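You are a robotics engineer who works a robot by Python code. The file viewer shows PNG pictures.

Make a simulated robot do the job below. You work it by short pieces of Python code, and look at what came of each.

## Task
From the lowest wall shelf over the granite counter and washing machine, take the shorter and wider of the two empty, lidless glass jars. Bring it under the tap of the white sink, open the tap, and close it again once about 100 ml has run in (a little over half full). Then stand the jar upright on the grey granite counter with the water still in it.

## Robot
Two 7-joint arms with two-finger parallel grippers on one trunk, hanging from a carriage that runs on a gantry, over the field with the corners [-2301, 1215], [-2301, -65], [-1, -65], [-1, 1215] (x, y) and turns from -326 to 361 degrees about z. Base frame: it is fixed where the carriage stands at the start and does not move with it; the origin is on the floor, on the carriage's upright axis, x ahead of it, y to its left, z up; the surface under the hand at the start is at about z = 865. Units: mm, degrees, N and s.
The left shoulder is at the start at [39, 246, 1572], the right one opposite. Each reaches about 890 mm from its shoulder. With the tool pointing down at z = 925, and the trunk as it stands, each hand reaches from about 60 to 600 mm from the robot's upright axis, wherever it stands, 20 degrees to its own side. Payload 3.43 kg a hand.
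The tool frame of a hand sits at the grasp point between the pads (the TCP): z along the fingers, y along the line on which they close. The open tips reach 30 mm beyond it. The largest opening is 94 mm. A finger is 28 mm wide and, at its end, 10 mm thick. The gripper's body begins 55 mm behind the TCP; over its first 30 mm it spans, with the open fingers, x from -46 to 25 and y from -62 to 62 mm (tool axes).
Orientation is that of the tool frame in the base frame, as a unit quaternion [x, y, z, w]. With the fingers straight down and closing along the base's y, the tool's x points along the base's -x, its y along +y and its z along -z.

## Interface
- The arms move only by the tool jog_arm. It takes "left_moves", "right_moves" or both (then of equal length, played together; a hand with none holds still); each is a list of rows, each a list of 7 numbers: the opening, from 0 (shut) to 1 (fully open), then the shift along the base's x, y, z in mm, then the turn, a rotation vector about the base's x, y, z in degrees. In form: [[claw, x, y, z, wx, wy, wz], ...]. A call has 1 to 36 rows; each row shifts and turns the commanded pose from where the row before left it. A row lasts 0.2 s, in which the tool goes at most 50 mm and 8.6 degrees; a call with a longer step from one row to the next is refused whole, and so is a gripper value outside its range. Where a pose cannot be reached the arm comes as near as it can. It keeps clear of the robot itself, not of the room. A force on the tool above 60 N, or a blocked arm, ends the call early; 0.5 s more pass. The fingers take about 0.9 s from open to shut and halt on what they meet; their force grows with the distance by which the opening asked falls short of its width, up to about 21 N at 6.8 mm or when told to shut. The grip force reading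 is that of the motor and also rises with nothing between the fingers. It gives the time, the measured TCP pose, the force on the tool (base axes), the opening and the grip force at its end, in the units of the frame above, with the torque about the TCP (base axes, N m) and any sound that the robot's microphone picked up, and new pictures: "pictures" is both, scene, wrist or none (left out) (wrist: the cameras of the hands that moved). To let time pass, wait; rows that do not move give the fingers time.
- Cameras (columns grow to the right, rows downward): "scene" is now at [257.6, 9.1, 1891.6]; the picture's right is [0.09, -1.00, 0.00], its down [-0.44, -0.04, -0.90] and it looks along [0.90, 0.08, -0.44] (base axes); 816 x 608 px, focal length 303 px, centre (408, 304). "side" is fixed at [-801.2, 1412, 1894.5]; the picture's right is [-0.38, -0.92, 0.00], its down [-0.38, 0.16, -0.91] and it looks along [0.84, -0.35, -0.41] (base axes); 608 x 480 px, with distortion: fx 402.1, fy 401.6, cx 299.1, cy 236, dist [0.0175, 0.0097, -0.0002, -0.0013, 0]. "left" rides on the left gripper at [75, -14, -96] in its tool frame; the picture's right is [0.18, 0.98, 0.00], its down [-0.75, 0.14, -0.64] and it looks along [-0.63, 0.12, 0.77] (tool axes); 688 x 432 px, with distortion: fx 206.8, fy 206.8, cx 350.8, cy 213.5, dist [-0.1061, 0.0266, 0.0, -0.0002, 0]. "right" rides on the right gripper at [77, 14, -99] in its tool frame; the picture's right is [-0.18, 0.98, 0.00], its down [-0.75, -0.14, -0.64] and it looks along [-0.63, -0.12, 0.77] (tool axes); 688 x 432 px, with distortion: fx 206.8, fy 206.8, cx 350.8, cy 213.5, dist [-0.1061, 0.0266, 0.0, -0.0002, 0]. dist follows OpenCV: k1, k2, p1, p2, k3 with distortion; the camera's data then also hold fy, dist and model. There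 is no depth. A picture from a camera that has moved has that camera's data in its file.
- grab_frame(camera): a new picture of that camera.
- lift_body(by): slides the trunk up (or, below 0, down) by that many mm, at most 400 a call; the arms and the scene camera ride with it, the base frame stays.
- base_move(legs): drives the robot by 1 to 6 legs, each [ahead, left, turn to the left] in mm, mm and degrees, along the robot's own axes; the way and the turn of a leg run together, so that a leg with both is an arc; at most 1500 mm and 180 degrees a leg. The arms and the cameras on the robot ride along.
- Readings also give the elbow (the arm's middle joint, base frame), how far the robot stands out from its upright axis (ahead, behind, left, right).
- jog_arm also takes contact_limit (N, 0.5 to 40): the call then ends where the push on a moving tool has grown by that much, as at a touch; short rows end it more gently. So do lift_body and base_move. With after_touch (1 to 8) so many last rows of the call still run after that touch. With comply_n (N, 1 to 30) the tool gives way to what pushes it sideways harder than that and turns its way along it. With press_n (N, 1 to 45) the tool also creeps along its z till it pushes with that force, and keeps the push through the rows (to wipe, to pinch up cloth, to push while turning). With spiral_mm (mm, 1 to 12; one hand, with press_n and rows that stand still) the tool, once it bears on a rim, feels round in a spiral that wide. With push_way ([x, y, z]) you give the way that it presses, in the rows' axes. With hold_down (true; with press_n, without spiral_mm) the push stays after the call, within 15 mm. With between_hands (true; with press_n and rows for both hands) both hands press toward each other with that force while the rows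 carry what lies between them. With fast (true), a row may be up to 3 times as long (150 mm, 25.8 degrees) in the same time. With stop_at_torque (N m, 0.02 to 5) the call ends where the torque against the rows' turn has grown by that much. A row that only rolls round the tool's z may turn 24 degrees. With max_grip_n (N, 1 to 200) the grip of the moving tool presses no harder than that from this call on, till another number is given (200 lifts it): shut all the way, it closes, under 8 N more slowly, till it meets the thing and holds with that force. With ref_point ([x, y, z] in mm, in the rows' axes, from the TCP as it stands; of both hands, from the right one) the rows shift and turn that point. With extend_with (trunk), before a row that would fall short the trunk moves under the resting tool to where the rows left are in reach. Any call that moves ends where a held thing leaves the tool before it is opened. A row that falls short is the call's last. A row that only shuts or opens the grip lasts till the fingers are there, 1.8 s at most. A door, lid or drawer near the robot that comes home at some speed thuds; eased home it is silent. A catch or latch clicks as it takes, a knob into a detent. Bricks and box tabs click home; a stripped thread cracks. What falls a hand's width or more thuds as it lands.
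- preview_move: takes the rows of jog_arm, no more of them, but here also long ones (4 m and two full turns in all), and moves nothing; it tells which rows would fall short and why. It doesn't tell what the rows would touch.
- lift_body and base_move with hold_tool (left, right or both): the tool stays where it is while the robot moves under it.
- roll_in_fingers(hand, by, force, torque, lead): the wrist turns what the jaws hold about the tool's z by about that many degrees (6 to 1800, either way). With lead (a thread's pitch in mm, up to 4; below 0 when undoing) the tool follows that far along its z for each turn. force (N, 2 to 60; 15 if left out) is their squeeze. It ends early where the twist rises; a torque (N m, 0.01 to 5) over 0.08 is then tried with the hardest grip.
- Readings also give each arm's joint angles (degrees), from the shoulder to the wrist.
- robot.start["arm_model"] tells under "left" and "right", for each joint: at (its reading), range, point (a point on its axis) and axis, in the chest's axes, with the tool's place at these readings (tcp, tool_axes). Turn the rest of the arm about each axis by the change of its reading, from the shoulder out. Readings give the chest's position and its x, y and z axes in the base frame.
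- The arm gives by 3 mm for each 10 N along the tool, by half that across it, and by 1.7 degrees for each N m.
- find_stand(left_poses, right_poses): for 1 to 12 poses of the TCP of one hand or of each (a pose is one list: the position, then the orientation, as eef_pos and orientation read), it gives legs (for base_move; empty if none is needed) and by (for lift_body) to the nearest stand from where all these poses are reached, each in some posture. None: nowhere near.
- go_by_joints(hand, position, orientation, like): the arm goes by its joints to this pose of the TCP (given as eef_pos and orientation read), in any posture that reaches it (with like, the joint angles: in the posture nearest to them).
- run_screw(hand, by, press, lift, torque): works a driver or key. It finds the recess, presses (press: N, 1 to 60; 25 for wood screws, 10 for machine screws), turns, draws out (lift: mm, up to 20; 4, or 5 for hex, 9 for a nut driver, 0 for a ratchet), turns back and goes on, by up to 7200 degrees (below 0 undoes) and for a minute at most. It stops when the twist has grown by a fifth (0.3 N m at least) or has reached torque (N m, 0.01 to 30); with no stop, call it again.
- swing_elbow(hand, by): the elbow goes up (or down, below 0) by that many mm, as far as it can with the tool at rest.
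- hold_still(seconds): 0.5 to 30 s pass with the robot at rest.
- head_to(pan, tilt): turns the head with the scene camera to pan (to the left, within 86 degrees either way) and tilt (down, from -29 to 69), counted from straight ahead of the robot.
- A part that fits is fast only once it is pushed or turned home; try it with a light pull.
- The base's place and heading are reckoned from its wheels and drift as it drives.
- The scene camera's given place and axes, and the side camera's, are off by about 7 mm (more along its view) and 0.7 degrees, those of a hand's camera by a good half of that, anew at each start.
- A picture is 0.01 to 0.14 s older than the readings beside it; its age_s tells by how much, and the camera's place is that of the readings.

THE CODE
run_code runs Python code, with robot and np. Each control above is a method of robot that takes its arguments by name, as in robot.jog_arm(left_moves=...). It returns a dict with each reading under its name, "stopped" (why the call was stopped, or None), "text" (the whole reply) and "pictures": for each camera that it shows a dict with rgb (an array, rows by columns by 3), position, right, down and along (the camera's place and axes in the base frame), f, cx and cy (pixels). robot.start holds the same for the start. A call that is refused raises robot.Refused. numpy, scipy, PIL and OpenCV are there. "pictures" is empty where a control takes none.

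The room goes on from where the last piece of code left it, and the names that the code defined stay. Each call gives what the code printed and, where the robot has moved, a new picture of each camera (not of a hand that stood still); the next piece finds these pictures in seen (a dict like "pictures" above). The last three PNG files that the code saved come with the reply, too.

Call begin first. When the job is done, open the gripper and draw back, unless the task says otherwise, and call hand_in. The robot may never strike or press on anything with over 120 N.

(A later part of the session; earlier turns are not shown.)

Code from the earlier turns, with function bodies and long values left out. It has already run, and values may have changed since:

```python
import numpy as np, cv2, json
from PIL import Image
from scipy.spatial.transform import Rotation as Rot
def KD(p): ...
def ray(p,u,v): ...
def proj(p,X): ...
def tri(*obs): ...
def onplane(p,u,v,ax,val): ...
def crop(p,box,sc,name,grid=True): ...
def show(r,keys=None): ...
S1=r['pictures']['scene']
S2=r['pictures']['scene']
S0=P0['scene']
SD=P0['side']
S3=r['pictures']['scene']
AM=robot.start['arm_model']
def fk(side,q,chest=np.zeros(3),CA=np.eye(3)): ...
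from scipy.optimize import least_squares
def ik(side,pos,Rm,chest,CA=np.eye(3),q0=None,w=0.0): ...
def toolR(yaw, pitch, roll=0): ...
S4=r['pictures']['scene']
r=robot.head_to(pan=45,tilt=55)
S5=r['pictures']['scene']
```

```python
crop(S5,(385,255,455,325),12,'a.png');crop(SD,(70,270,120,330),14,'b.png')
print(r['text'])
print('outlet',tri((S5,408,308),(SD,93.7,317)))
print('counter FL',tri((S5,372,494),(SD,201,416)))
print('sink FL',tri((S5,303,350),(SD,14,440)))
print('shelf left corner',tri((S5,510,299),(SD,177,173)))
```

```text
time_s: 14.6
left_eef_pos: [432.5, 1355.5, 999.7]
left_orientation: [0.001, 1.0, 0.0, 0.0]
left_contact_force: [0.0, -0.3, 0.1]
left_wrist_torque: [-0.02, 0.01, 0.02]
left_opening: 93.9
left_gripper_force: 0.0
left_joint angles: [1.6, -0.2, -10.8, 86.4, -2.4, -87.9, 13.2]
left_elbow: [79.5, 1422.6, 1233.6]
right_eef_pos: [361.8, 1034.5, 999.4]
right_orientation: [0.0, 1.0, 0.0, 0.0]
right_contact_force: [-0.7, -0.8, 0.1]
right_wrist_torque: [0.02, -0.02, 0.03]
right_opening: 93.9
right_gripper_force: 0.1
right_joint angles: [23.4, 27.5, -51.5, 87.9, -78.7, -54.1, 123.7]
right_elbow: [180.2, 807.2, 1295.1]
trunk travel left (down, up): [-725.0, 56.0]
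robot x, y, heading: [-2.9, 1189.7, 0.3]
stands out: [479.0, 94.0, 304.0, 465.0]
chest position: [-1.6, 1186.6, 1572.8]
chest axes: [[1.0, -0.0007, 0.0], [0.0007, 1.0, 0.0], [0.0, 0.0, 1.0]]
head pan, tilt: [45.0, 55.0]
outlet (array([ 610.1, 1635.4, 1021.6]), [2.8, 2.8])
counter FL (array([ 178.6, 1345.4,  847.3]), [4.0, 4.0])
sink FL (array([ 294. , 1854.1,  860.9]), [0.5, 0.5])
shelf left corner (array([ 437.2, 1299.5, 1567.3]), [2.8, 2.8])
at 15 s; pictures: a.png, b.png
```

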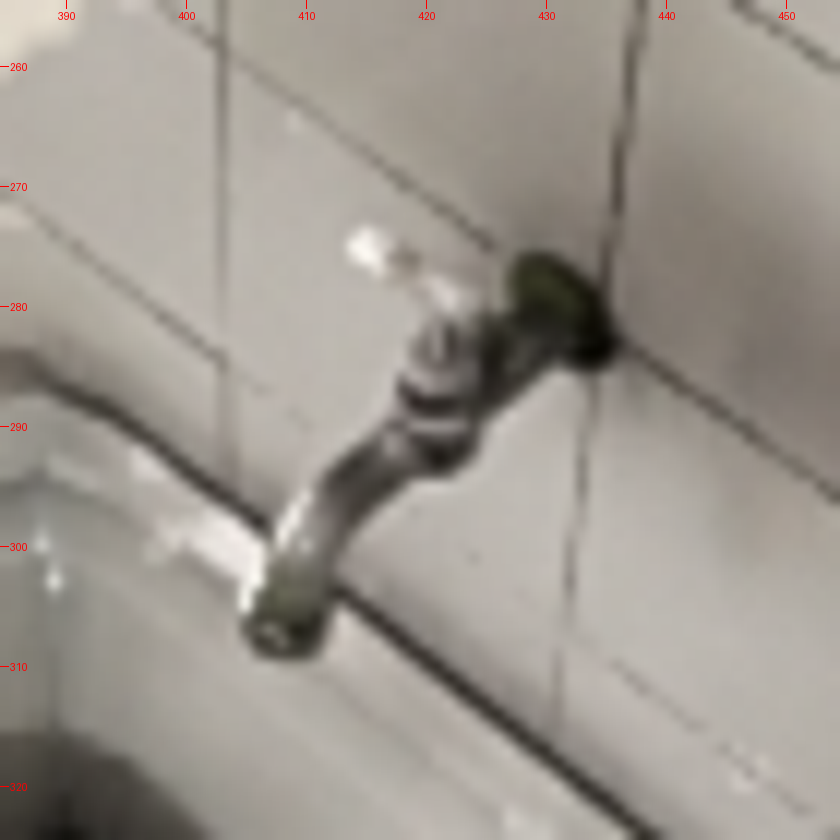

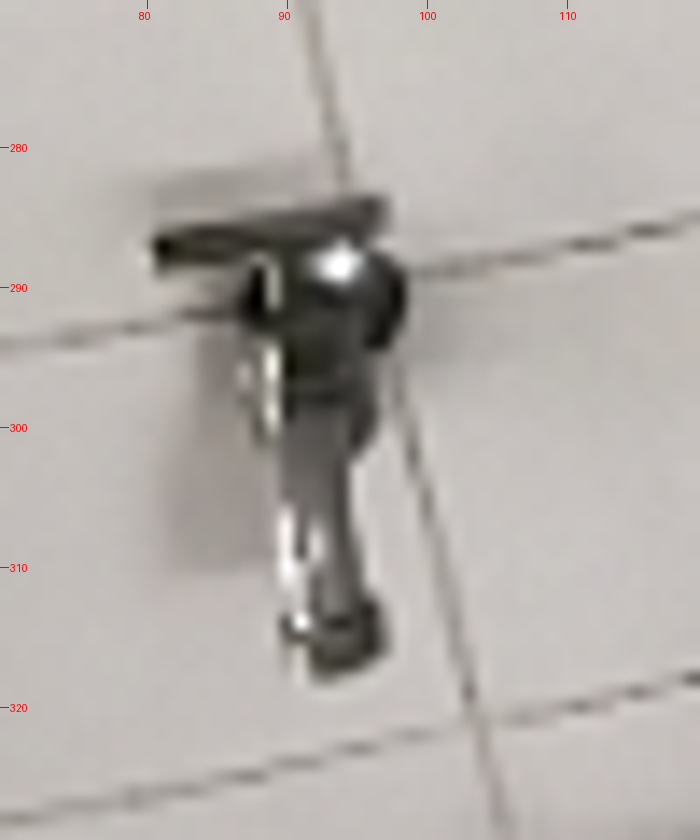

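```python
ST={'r':r}
def upd(r):
    ST['r']=r
    if r.get('stopped'): print('STOPPED:',r['stopped'])
    return r
def pose(side):
    r=ST['r'];return np.array(r[side+'_eef_pos'],float),Rot.from_quat(r[side+'_orientation']).as_matrix()
def chest():
    r=ST['r'];return np.array(r['chest position'],float),np.array(r['chest axes'],float)
CL={'left':1.0,'right':1.0}
def rows_to(side,pos=None,R=None,claw=None,step=30,astep=6,frm=None,ease=True):
    p0,R0=frm if frm is not None else pose(side)
    pos=p0 if pos is None else np.array(pos,float); R=R0 if R is None else R
    d=pos-p0; w=np.degrees(Rot.from_matrix(R@R0.T).as_rotvec())
    n=int(max(1,np.ceil(np.linalg.norm(d)/step),np.ceil(np.linalg.norm(w)/astep)))
    wt=np.ones(n)
    if ease and n>=2: wt=np.r_[1/3,2/3,np.ones(n-1),2/3,1/3] 
    wt=wt/wt.sum()
    c=CL[side] if claw is None else claw
    return [[c,*(d*k).tolist(),*(w*k).tolist()] for k in wt]
def brief(side,r=None):
    r=r or ST['r']
    print(side,'t',r['time_s'],'pos',r[side+'_eef_pos'],'q',r[side+'_orientation'],'F',r[side+'_contact_force'],'T',r[side+'_wrist_torque'],'open',r[side+'_opening'],'gf',r[side+'_gripper_force'],'\n   J',r[side+'_joint angles'],'elb',r[side+'_elbow'],'chest',r['chest position'])
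def run(side,rows,**kw):
    for i in range(0,len(rows),36):
        r=upd(robot.jog_arm(**{side+'_moves':rows[i:i+36]},**kw))
        CL[side]=rows[min(i+35,len(rows)-1)][0]
        if r['stopped']: break
    return r
def mv(side,pos=None,R=None,claw=None,step=30,astep=6,q=False,**kw):
    r=run(side,rows_to(side,pos,R,claw,step,astep),**kw)
    if not q: brief(side)
    return r
def pv(side,pos=None,R=None):
    r=robot.preview_move(**{side+'_moves':rows_to(side,pos,R)[:36]}); print(r['text']); return r
def grab(c):
    return robot.grab_frame(camera=c)['pictures'][c]
upd(robot.lift_body(by=-200,hold_tool='both')); brief('left');brief('right')
pv('left',(500,1560,1130),toolR(25,45,180))
```

```text
left t 16.4 pos [431.3, 1356.1, 1001.5] q [0.001, 1.0, 0.0, 0.0] F [-0.8, 0.7, 0.4] T [0.02, -0.05, -0.03] open 93.9 gf 0.2 
   J [1.4, -0.8, -10.3, 100.5, -2.5, -102.1, 12.8] elb [74.3, 1420.2, 1146.7] chest [-0.6, 1185.9, 1483.3]
right t 16.4 pos [361.8, 1034.4, 999.9] q [0.001, 1.0, 0.0, 0.0] F [0.1, 0.3, 0.1] T [-0.04, -0.02, 0.0] open 93.9 gf 0.1 
   J [49.8, 35.7, -79.1, 104.0, -83.6, -34.4, 153.1] elb [265.2, 767.7, 1298.8] chest [-0.6, 1185.9, 1483.3]
every row is in reach
at 16 s; pictures: scene, side
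```

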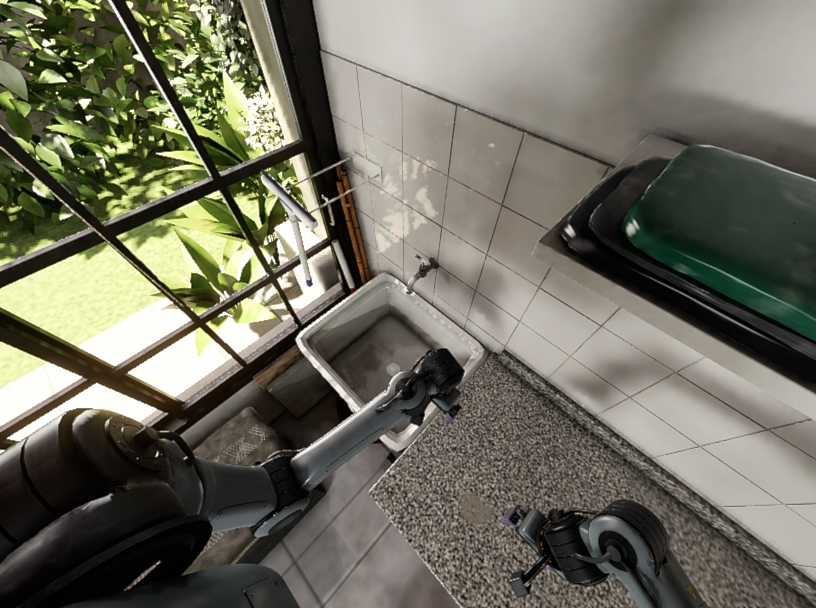

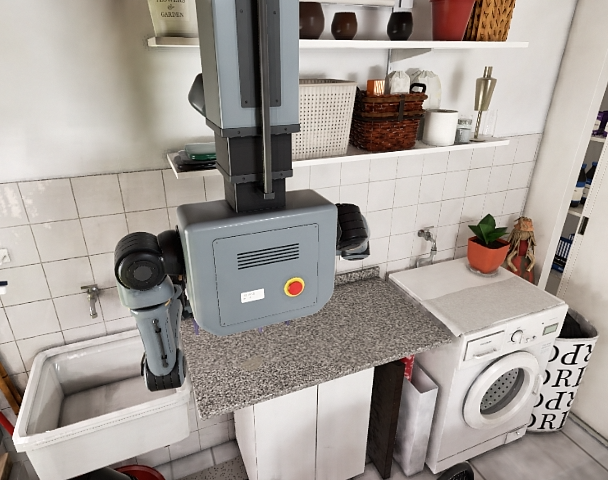

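```python
print(ST['r']['text'][:600])
r=mv('left',(530,1560,1120),toolR(25,45,180),pictures='wrist'); L1=r['pictures']['left']
Image.fromarray(L1['rgb'][::-1,::-1]).resize((1376,864),Image.BICUBIC).save('a.png')
```

```text
time_s: 16.4
left_eef_pos: [431.3, 1356.1, 1001.5]
left_orientation: [0.001, 1.0, 0.0, 0.0]
left_contact_force: [-0.8, 0.7, 0.4]
left_wrist_torque: [0.02, -0.05, -0.03]
left_opening: 93.9
left_gripper_force: 0.2
left_joint angles: [1.4, -0.8, -10.3, 100.5, -2.5, -102.1, 12.8]
left_elbow: [74.3, 1420.2, 1146.7]
left hand out of reach, approached as far as the arm can: row 1
right_eef_pos: [361.8, 1034.4, 999.9]
right_orientation: [0.001, 1.0, 0.0, 0.0]
right_contact_force: [0.1, 0.3, 0.1]
right_wrist_torque: [-0.04, -0.02, 0.0]
right_opening: 93.9
right_gripper_force: 0.1
right_joint angles: [4
left t 19.3 pos [531.6, 1559.7, 1119.5] q [-0.198, 0.902, 0.082, 0.374] F [0.1, 0.0, -0.4] T [0.01, -0.02, 0.02] open 93.9 gf 0.0 
   J [-1.2, 23.6, -6.2, 112.3, 11.9, -71.2, 27.6] elb [65.4, 1566.5, 1171.9] chest [-0.5, 1185.9, 1483.4]
at 19 s; pictures: scene, left, side, a.png
```

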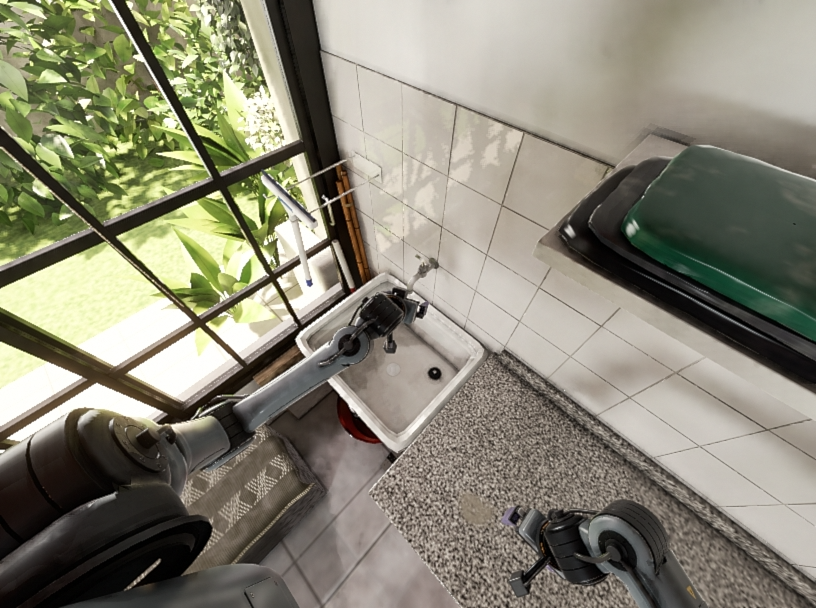

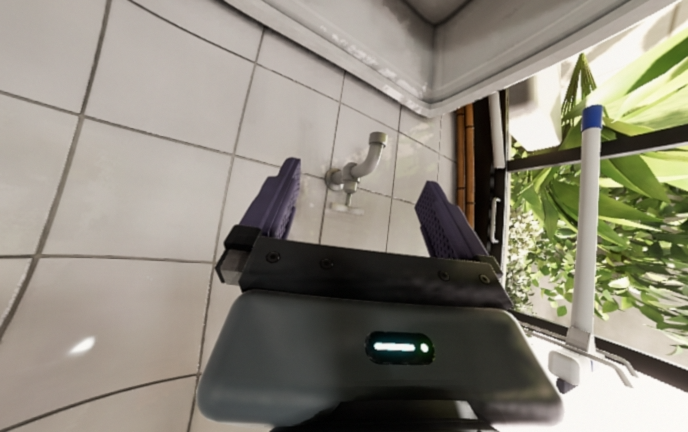

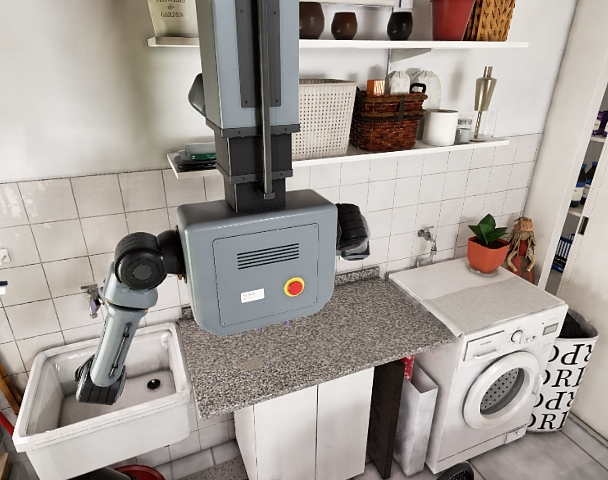

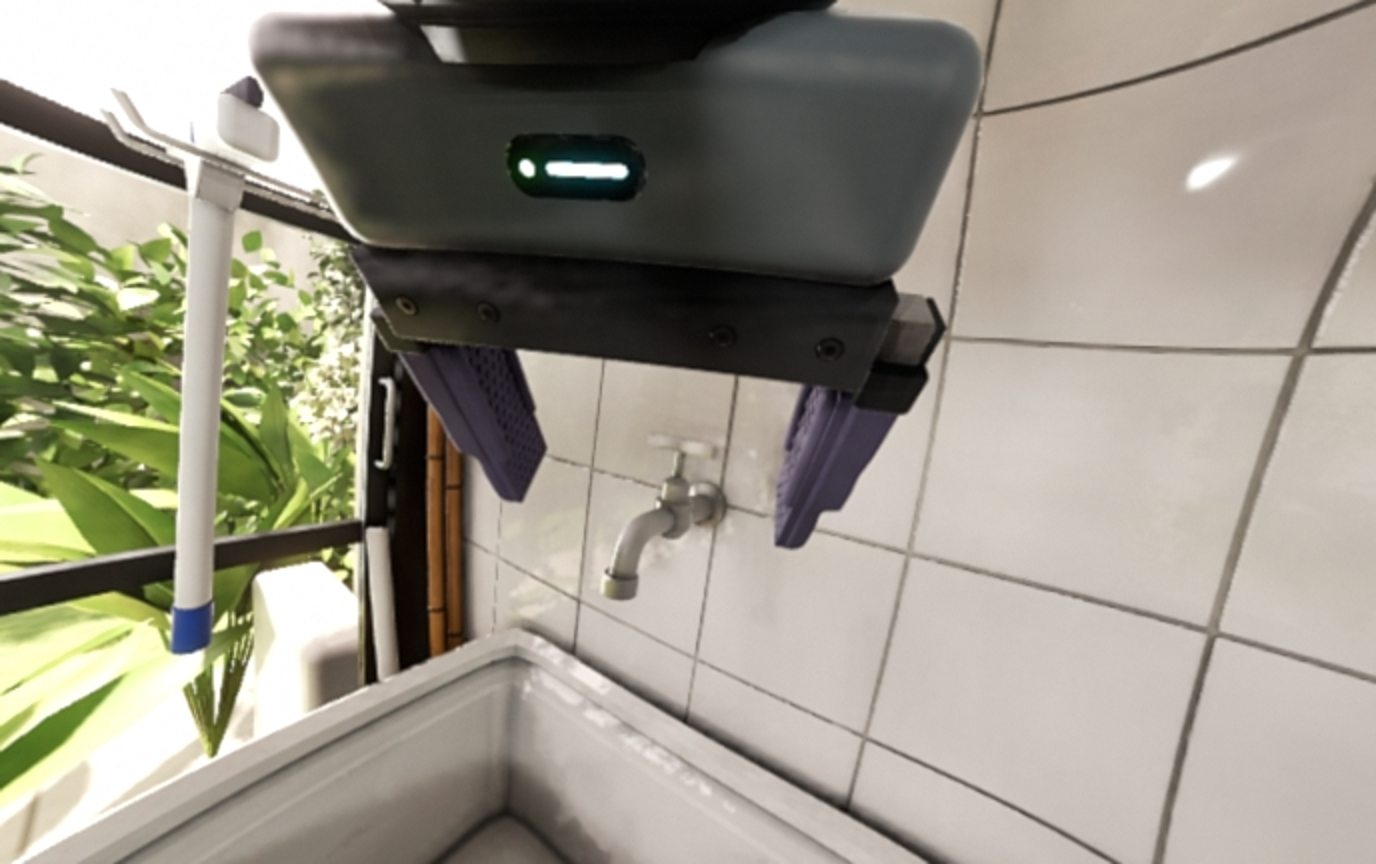

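```python
r=mv('left',(590,1625,1170),toolR(0,60,180),pictures='wrist'); L2=r['pictures']['left']
r=mv('left',(650,1530,1150),toolR(45,55,180),pictures='wrist'); L3=r['pictures']['left']
def cropat(p,X,h,sc,name):
    u,v=proj(p,X); u=int(u);v=int(v); crop(p,(u-h,v-h,u+h,v+h),sc,name)
for p,n in [(L1,'a.png'),(L2,'b.png'),(L3,'c.png')]: cropat(p,(660,1635,1075),65,7,n)
```

```text
left t 21.3 pos [589.3, 1624.9, 1170.1] q [-0.003, 0.966, -0.001, 0.259] F [-0.1, 0.5, 0.5] T [-0.02, -0.02, 0.01] open 93.9 gf 0.0 
   J [29.2, -2.3, 38.4, 94.3, -31.0, -92.5, -7.1] elb [226.3, 1440.9, 1197.8] chest [-0.6, 1186.0, 1483.4]
left t 23.9 pos [649.1, 1530.9, 1148.9] q [-0.363, 0.881, 0.119, 0.278] F [-0.1, 0.3, 0.0] T [0.03, 0.0, -0.02] open 93.9 gf 0.0 
   J [32.0, 22.0, -23.9, 83.6, 9.7, -89.3, 51.0] elb [233.1, 1548.5, 1226.9] chest [-0.6, 1186.0, 1483.4]
at 24 s; pictures: scene, left, side, a.png, b.png, c.png
```

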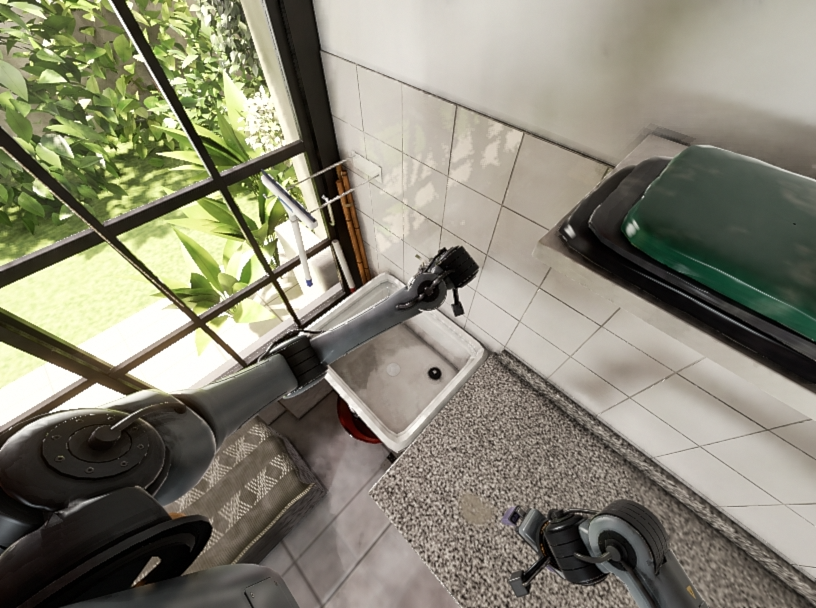

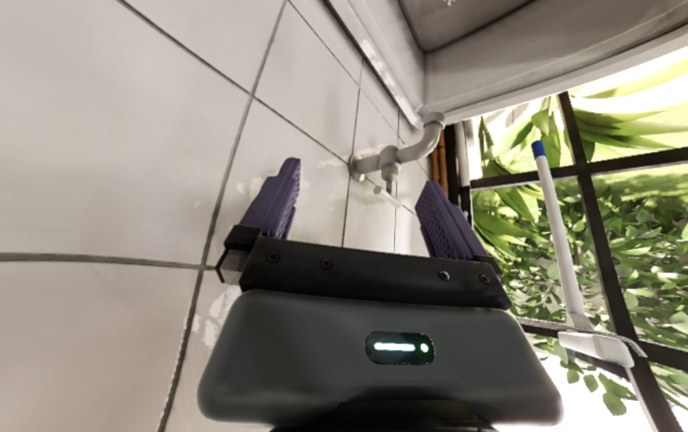

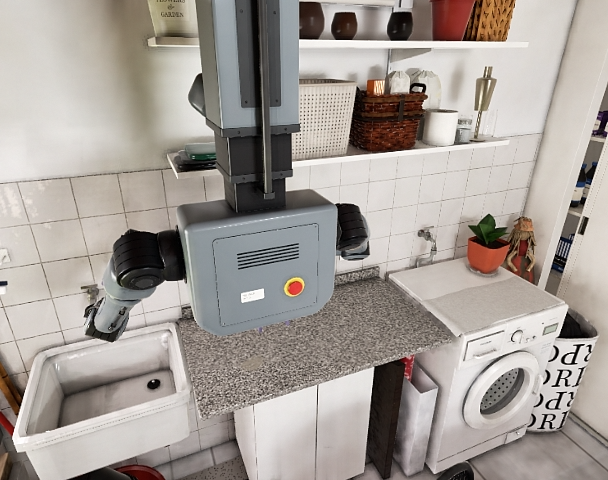

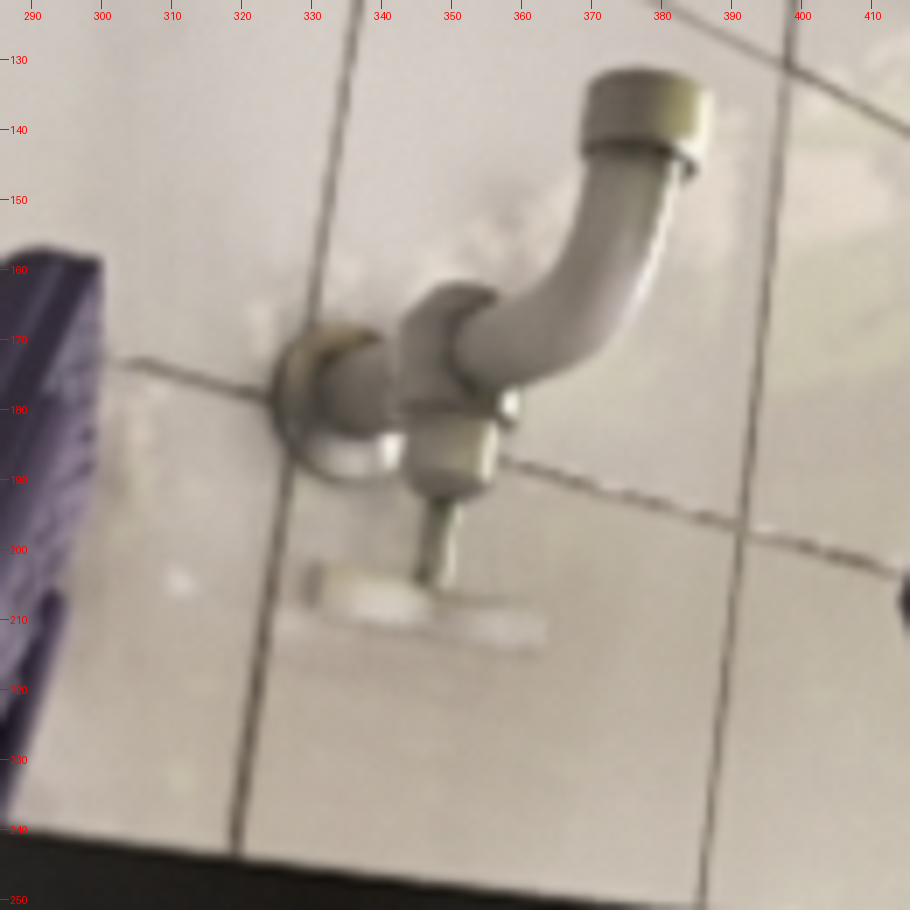

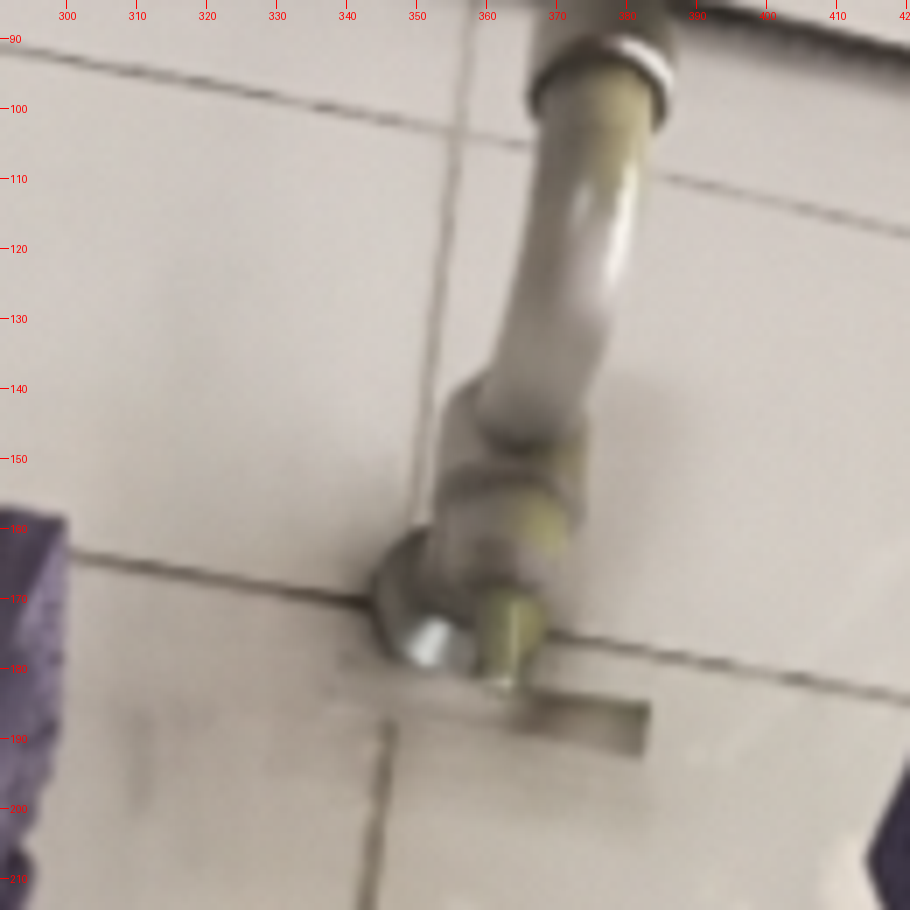

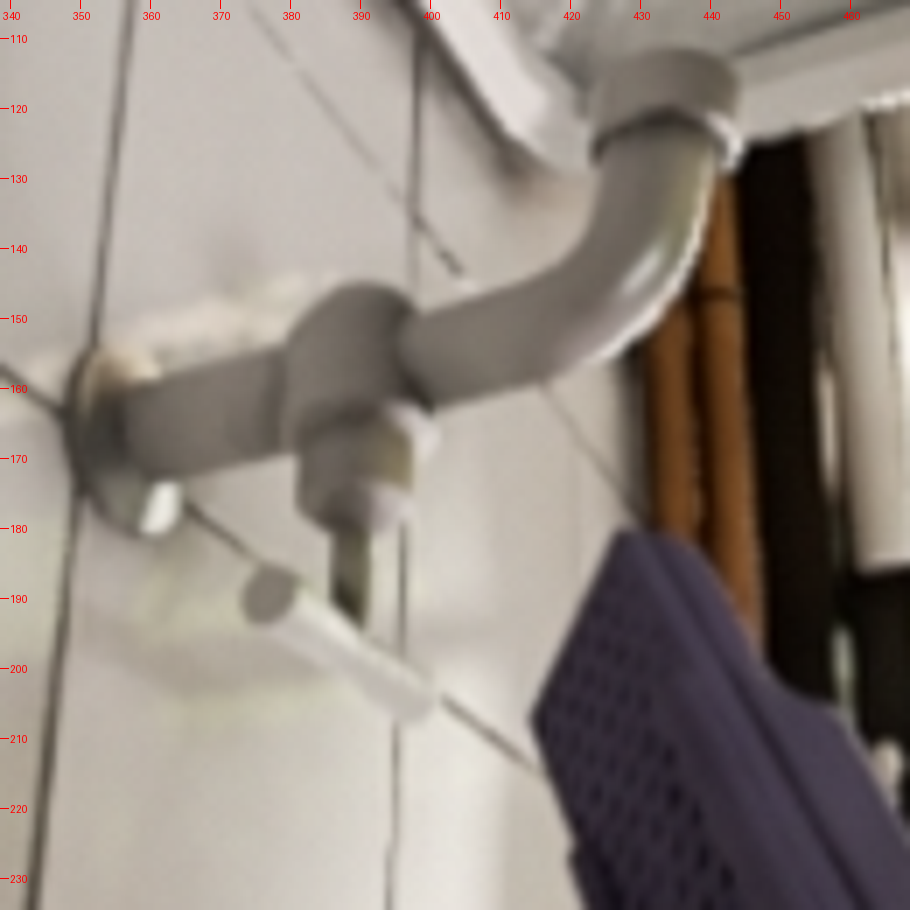

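```python
print('bar right end',tri((L1,330.3,205.2),(L3,376.8,189.5),(L2,339,181.5)))
print('bar left end',tri((L1,362.5,212),(L2,383,188.7),(L3,398,204.5)))
print('spindle top',tri((L1,347,208.5),(L2,361.5,185),(L3,388.3,197.5)))
print('outlet collar top',tri((L1,377,144),(L2,376.3,98),(L3,433.7,126.5)))
print('outlet bottom',tri((L1,378.3,134),(L3,433.2,116)))
print('tile cross',tri((L1,328,179.5),(L2,348.5,171.3),(L3,350.3,166)))
print('tile cross2',tri((L1,233.5,154.5),(L3,252.5,96)))
print('squeegee bottom',tri((L1,593,106),(L3,537,141)))
S6=seen['scene']
print('sink back-left inner',tri((L1,430,105),(S6,385,280)))
for u,v in [(385,272),(297,338),(397,456),(487,353),(393,370)]: print(onplane(S6,u,v,2,862))
for u,v in [(370,492),(503,352),(477,510)]: print(onplane(S6,u,v,2,850))
```

```text
bar right end (array([ 686.2, 1621.2, 1100.9]), [0.1, 1.2, 1.1])
bar left end (array([ 684.2, 1674.2, 1101.7]), [1.0, 1.4, 1.1])
spindle top (array([ 685.4, 1647.9, 1101. ]), [0.2, 1.2, 1.1])
outlet collar top (array([ 630.3, 1646.7, 1019.7]), [1.0, 2.4, 1.5])
outlet bottom (array([ 628.7, 1646. , 1005.1]), [0.7, 0.7])
tile cross (array([ 739.6, 1635.9, 1051.9]), [0.2, 1.2, 1.0])
tile cross2 (array([ 739. , 1491. , 1051.8]), [0.1, 0.1])
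squeegee bottom (array([ 473.9, 2001.5,  858.4]), [0.5, 0.5])
sink back-left inner (array([ 694.7, 1838.4,  835.4]), [8.1, 8.1])
[ 702.2 1856.1  862. ]
[ 297.3 1849.7  862. ]
[ 286.5 1355.9  862. ]
[ 701.4 1367.2  862. ]
[ 446.2 1540.2  862. ]
[ 181.5 1346.4  850. ]
[ 748.  1333.8  850. ]
[ 343.7 1130.2  850. ]
at 24 s; pictures: none, as the robot has not moved
```

```python
pL,RL=pose('left')
def totool(p,side):
    t,R=pose(side); q=dict(p); q['position']=R.T@(p['position']-t)
    for k in ('right','down','along'): q[k]=R.T@p[k]
    return q
Lt=totool(L3,'left')
for uv in [(200,410),(243,293),(562,415),(510,312),(258,237),(492,267),(217,270),(300,158),(432,181),(415,207)]: print(uv,onplane(Lt,*uv,0,25),onplane(Lt,*uv,0,14))
mv('left',(480,1480,1100),toolR(0,70,180))
r=mv('left',(380,1400,1130),toolR(-60,50,180),pictures='wrist'); L4=r['pictures']['left']
Image.fromarray(L4['rgb'][::-1,::-1]).resize((1376,864),Image.BICUBIC).save('a.png')
```

```text
(200, 410) [ 25.  -29.7 -95.9] [ 14.  -33.4 -95.4]
(243, 293) [ 25.  -30.3 -74.8] [ 14.  -34.1 -69.4]
(562, 415) [ 25.   40.6 -95.8] [ 14.   53.  -95.1]
(510, 312) [ 25.   42.9 -74.3] [ 14.   55.7 -68.8]
(258, 237) [ 25.  -32.4 -57. ] [ 14.  -36.8 -47.5]
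(492, 267) [ 25.   45.9 -58.1] [ 14.   59.4 -48.9]
(217, 270) [ 25.  -38.7 -69.7] [ 14.  -44.5 -63.1]
(300, 158) [ 25.  -30.3  -2.4] [ 14.  -34.1  19.4]
(432, 181) [25.  40.5 -2.6] [14.  52.8 19.2]
(415, 207) [ 25.   23.6 -29.5] [ 14.   32.  -13.8]
left t 26.5 pos [480.6, 1478.7, 1101.1] q [0.0, 0.985, 0.0, 0.173] F [-0.1, 1.2, 0.6] T [0.04, 0.02, 0.0] open 93.9 gf 0.0 
   J [3.5, -7.0, 15.2, 114.7, -18.2, -97.3, 1.5] elb [90.7, 1400.6, 1145.7] chest [-1.0, 1187.1, 1482.7]
left t 30.7 pos [395.3, 1411.9, 1126.3] q [0.403, 0.859, -0.146, 0.281] F [0.2, 0.2, -0.2] T [0.01, -0.03, 0.0] open 93.9 gf 0.1 
   J [-3.2, -11.3, 7.2, 126.6, 59.3, -115.2, -113.2] elb [50.1, 1371.4, 1149.1] chest [-1.0, 1187.1, 1482.4]
at 31 s; pictures: scene, left, side, a.png
```

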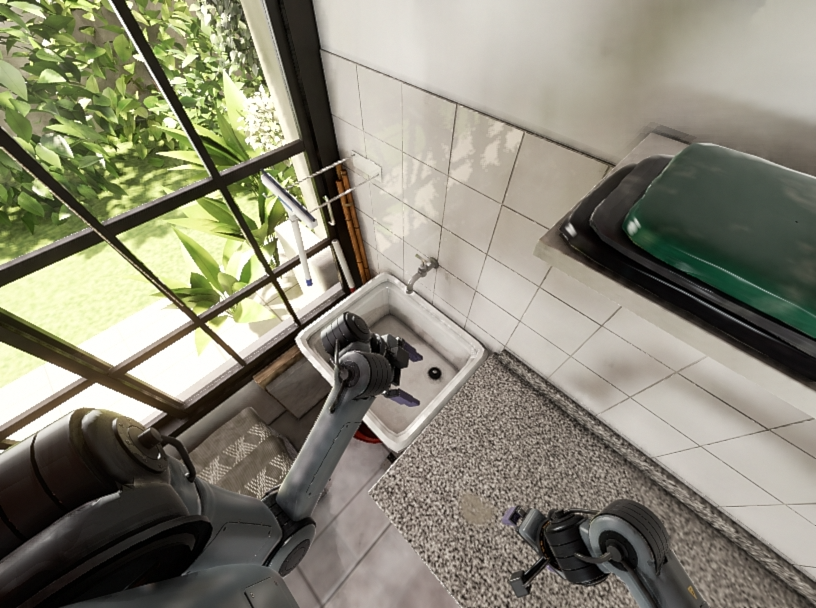

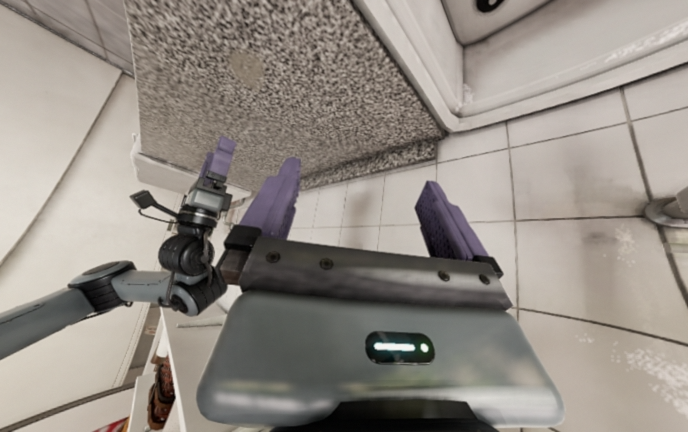

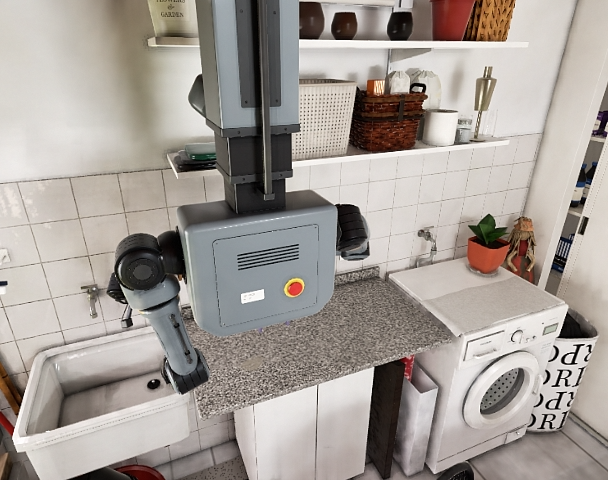

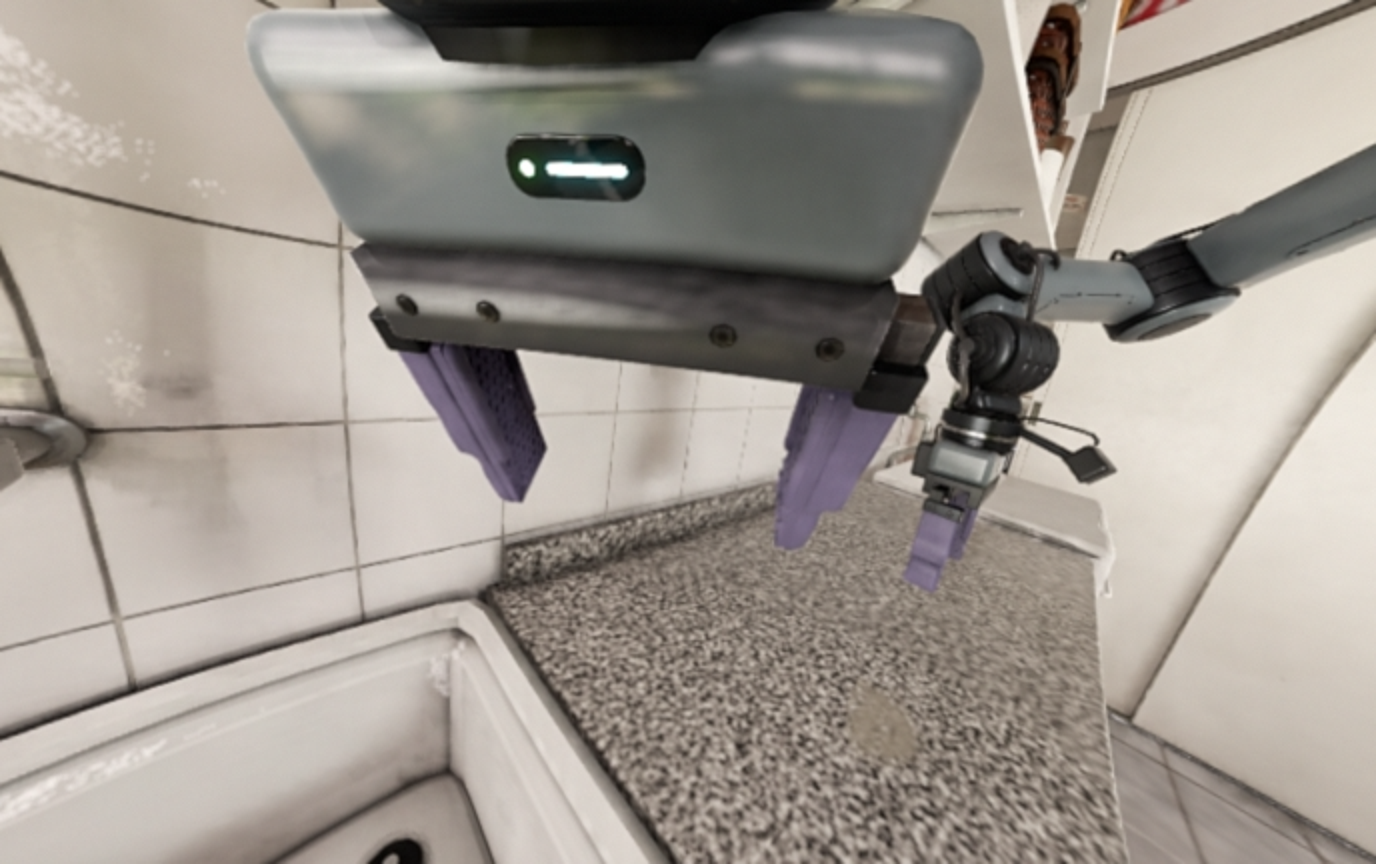

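```python
crop(L4,(110,125,270,325),5,'a.png')
tR,RR=pose('right')
for nm,uv,yy in [('cam far',(130,197),1048),('cam low',(145,190.5),1048),('cam top',(141,209),1048),('cable',(140,213),1048),('body -x',(231,194),1034),('j6 top',(183,275),1050),('j6 -x',(213,254),1034),('j6 +x',(158,255),1034)]:
    X=onplane(L4,*uv,1,yy); print(nm,(RR.T@(X-tR)).round())
S7=seen['scene']
print(tri((L4,141,199),(S7,519,586)), RR.T@(tri((L4,141,199),(S7,519,586))[0]-tR))
# torso
SD2=seen['side']
for uv in [(205,335),(320,312),(178,207),(335,205)]: print(onplane(SD2,*uv,0,-93))
```

```text
cam far [  84.   13. -112.]
cam low [ 70.  13. -96.]
cam top [  67.   13. -126.]
cable [  66.   13. -132.]
body -x [-61.  -1. -55.]
j6 top [ -15.   15. -222.]
j6 -x [ -58.   -1. -180.]
j6 +x [  26.   -1. -194.]
(array([ 282.4, 1053.9, 1109.5]), [8.6, 8.6]) [  79.5   19.2 -110.2]
[ -93.  1331.6 1356.5]
[ -93.  1064.8 1342.3]
[ -93.  1352.  1645.1]
[ -93.  1036.2 1605.2]
at 31 s; pictures: a.png
```

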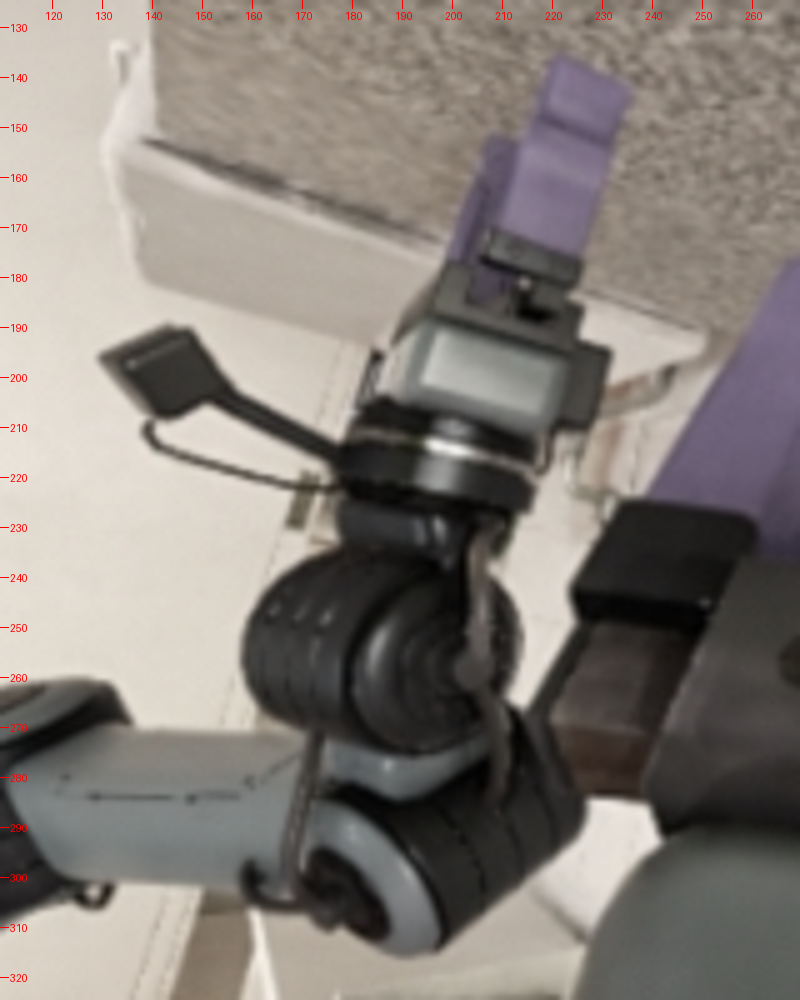

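```python
from PIL import ImageDraw
r=upd(robot.hold_still(seconds=0.5)); brief('left');brief('right')
L4b=grab('left'); S7=grab('scene'); R4=grab('right')
def tips(side,op=None):
    t,R=pose(side); op=op or ST['r'][side+'_opening']
    return np.array([t+R@np.array([sx*14,sy*(op/2+k),30]) for sx in(-1,1) for sy in (-1,1) for k in (0,10)])
def over(p,X,box,sc,name,col=(0,255,0)):
    crop(p,box,sc,name); im=Image.open(name); d=ImageDraw.Draw(im)
    for u,v in np.atleast_2d(proj(p,X)):
        x=(u-box[0]+.5)*sc;y=(v-box[1]+.5)*sc; d.ellipse([x-1.5,y-1.5,x+1.5,y+1.5],fill=col)
    im.save(name)
print(L4['position'],L4b['position'],L4['along'],L4b['along'])
ch,CA=chest(); J=fk('right',ST['r']['right_joint angles'],ch,CA); print(J[0],J[2].round())
over(L4b,np.r_[tips('right'),tips('left'),J[2][4:]],(120,120,460,320),3,'a.png')
over(S7,np.r_[tips('right'),tips('left'),J[2][4:]],(360,310,660,608),3,'b.png')
over(R4,np.r_[tips('right'),tips('left')],(200,110,688,320),3,'c.png')
```

```text
left t 31.2 pos [395.3, 1412.0, 1126.2] q [0.402, 0.859, -0.146, 0.281] F [-1.3, 0.3, -0.4] T [-0.02, 0.0, 0.01] open 93.9 gf 0.1 
   J [-3.2, -11.3, 7.2, 126.6, 59.3, -115.1, -113.1] elb [50.5, 1371.0, 1146.9] chest [-1.1, 1187.0, 1482.4]
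right t 31.2 pos [361.8, 1034.6, 999.3] q [0.0, 1.0, 0.0, 0.0] F [-0.3, 1.5, 0.6] T [0.0, 0.01, 0.0] open 93.9 gf 0.1 
   J [49.8, 35.7, -79.0, 104.2, -83.8, -34.3, 153.3] elb [266.2, 768.3, 1297.8] chest [-1.1, 1187.0, 1482.4]
[ 310.6 1495.2 1157.8] [ 310.6 1495.2 1157.7] [ 0.6972 -0.6771 -0.2359] [ 0.6974 -0.6765 -0.2367]
[ 361.26720052 1035.34560552 1000.54591653] [[  39. 1014. 1482.]
 [  39.  941. 1482.]
 [ 102.  881. 1429.]
 [ 266.  768. 1298.]
 [ 400. 1016. 1255.]
 [ 361. 1035. 1191.]
 [ 361. 1035. 1136.]]
at 31 s; pictures: scene, side, a.png, b.png, c.png
```

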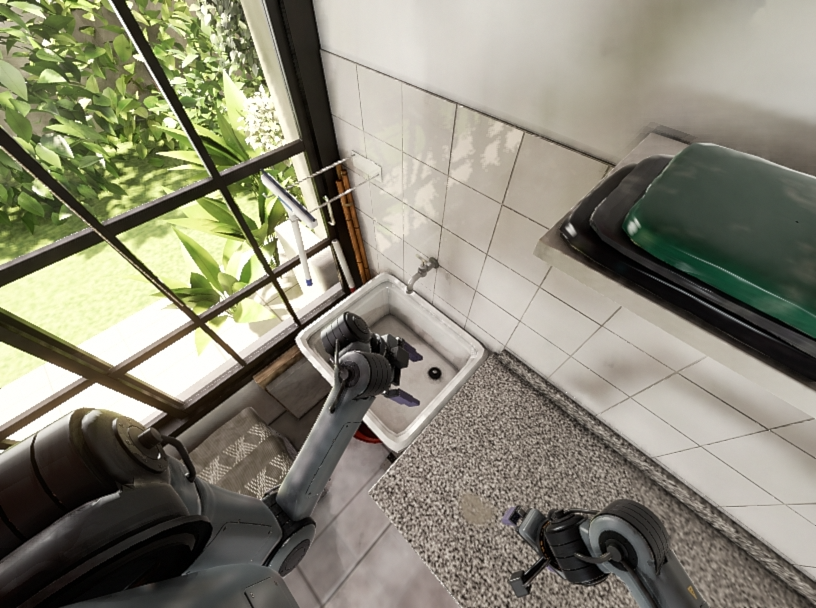

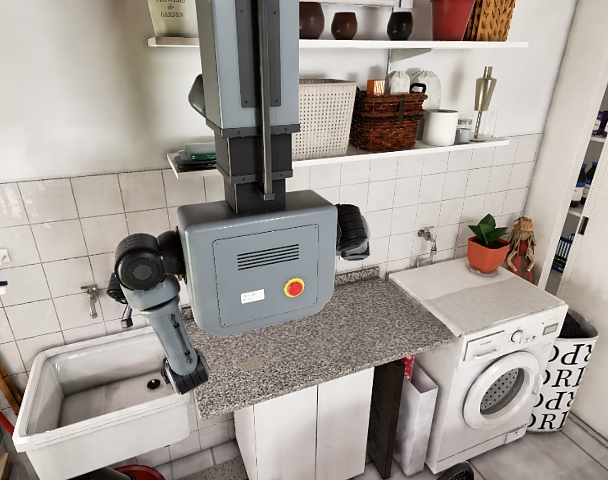

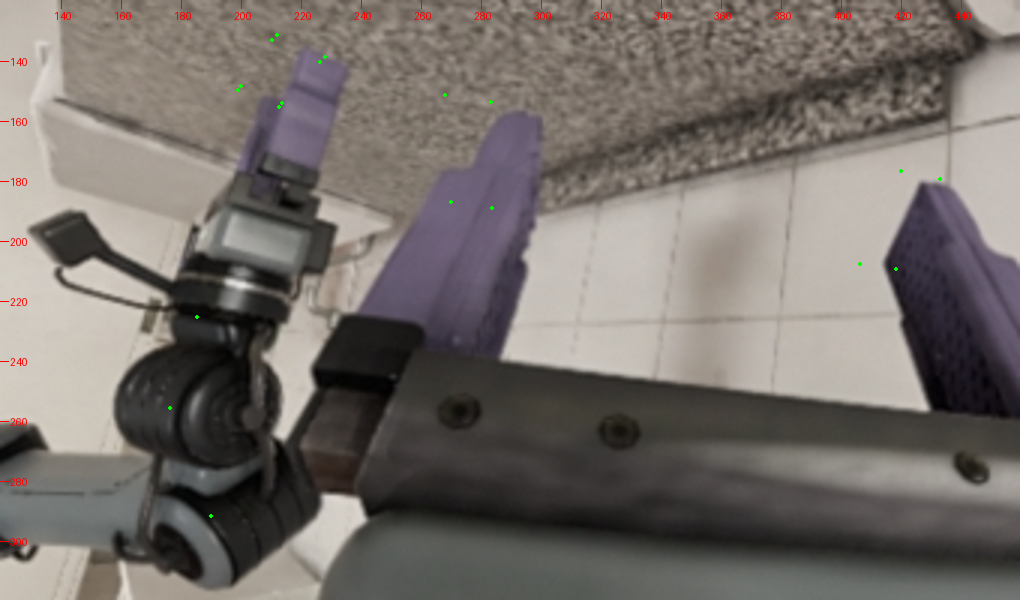

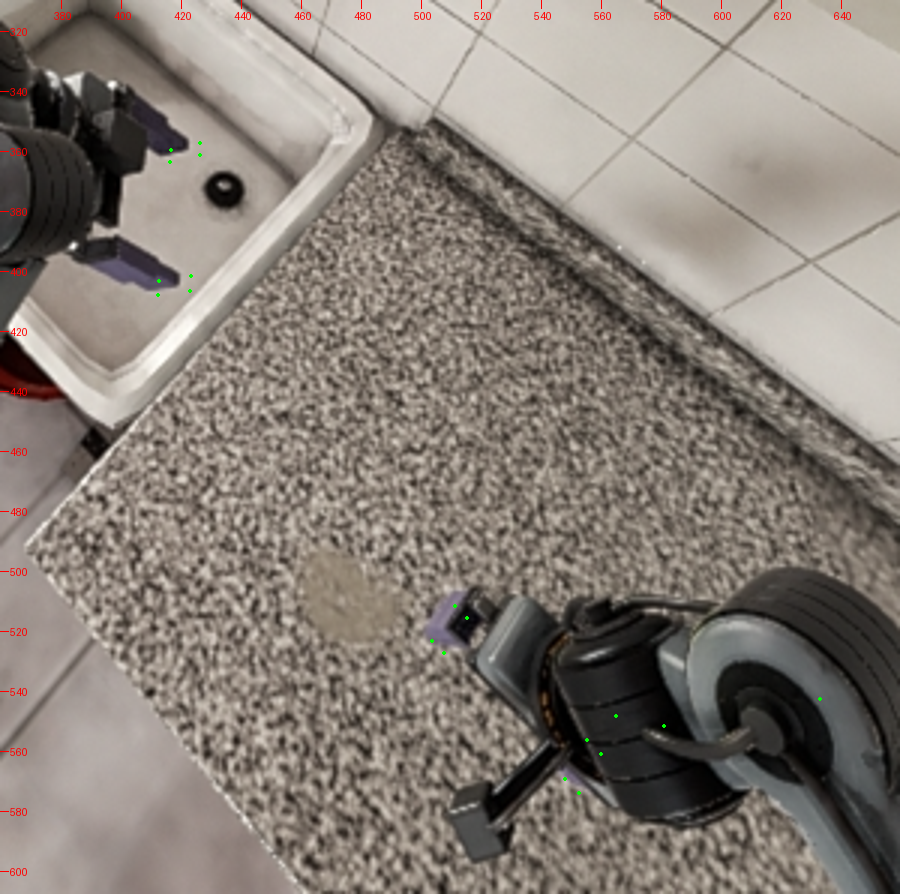

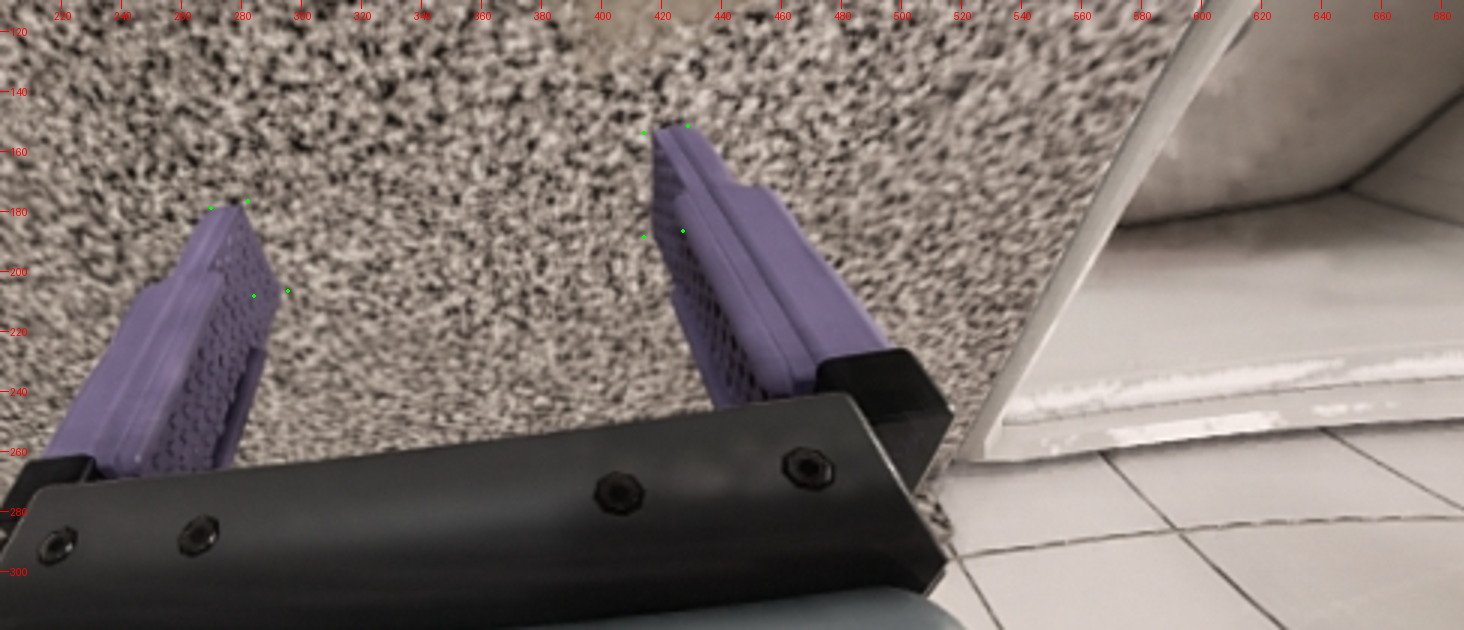

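```python
mv('left',(420,1370,1060),toolR(0,85,180),q=True)
upd(robot.lift_body(by=60))
upd(robot.base_move(legs=[[0,-340,0]]))
upd(robot.head_to(pan=0,tilt=65))
brief('left');brief('right')
CAL={'left':[],'right':[],'scene':[]}
def snap(side):
    upd(robot.hold_still(seconds=0.5))
    p=grab(side); t,R=pose(side); return (p,t,R)
Y=ST['r']['chest position'][1]
for pos,ang in [((450,Y+200,1000),(0,90)),((480,Y+260,980),(40,80)),((430,Y+150,1010),(-40,85)),((520,Y+200,1040),(0,70)),((480,Y+130,960),(-15,75)),((450,Y+250,1070),(65,88))]:
    mv('left',pos,toolR(*ang,180),q=True); CAL['left'].append(snap('left')); print(CAL['left'][-1][1])
mv('left',(400,Y+220,1060),toolR(0,85,180))
```

```text
left t 38.4 pos [409.4, 1047.9, 1141.6] q [0.139, 0.981, -0.052, 0.128] F [-0.5, 0.4, 0.2] T [-0.01, 0.0, -0.03] open 93.9 gf 0.1 
   J [-0.5, 12.2, -22.5, 119.8, 56.5, -105.2, -45.6] elb [61.8, 1152.8, 1206.9] chest [-0.3, 846.3, 1539.7]
right t 38.4 pos [362.0, 697.7, 1059.1] q [-0.003, 1.0, 0.0, 0.001] F [0.0, -0.1, -0.1] T [0.01, -0.02, 0.05] open 93.9 gf 0.1 
   J [50.1, 35.8, -79.2, 104.4, -83.9, -34.0, 153.6] elb [269.1, 430.4, 1356.3] chest [-0.3, 846.3, 1539.7]
[ 449.9 1045.1 1000.2]
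[ 482.2 1107.8  979.3]
[ 428.5  995.7 1010.1]
[ 520.  1046.6 1040.5]
[481.9 976.4 959.9]
[ 448.8 1095.8 1069.4]
left t 61.0 pos [401.2, 1065.9, 1059.7] q [0.001, 0.999, 0.0, 0.042] F [-0.8, 0.6, 0.4] T [-0.02, 0.0, -0.01] open 93.9 gf 0.0 
   J [-3.0, 9.8, -20.0, 108.0, 42.3, -99.6, -20.9] elb [47.4, 1141.8, 1203.8] chest [-0.8, 847.4, 1540.3]
at 61 s; pictures: scene, right, left, side
```

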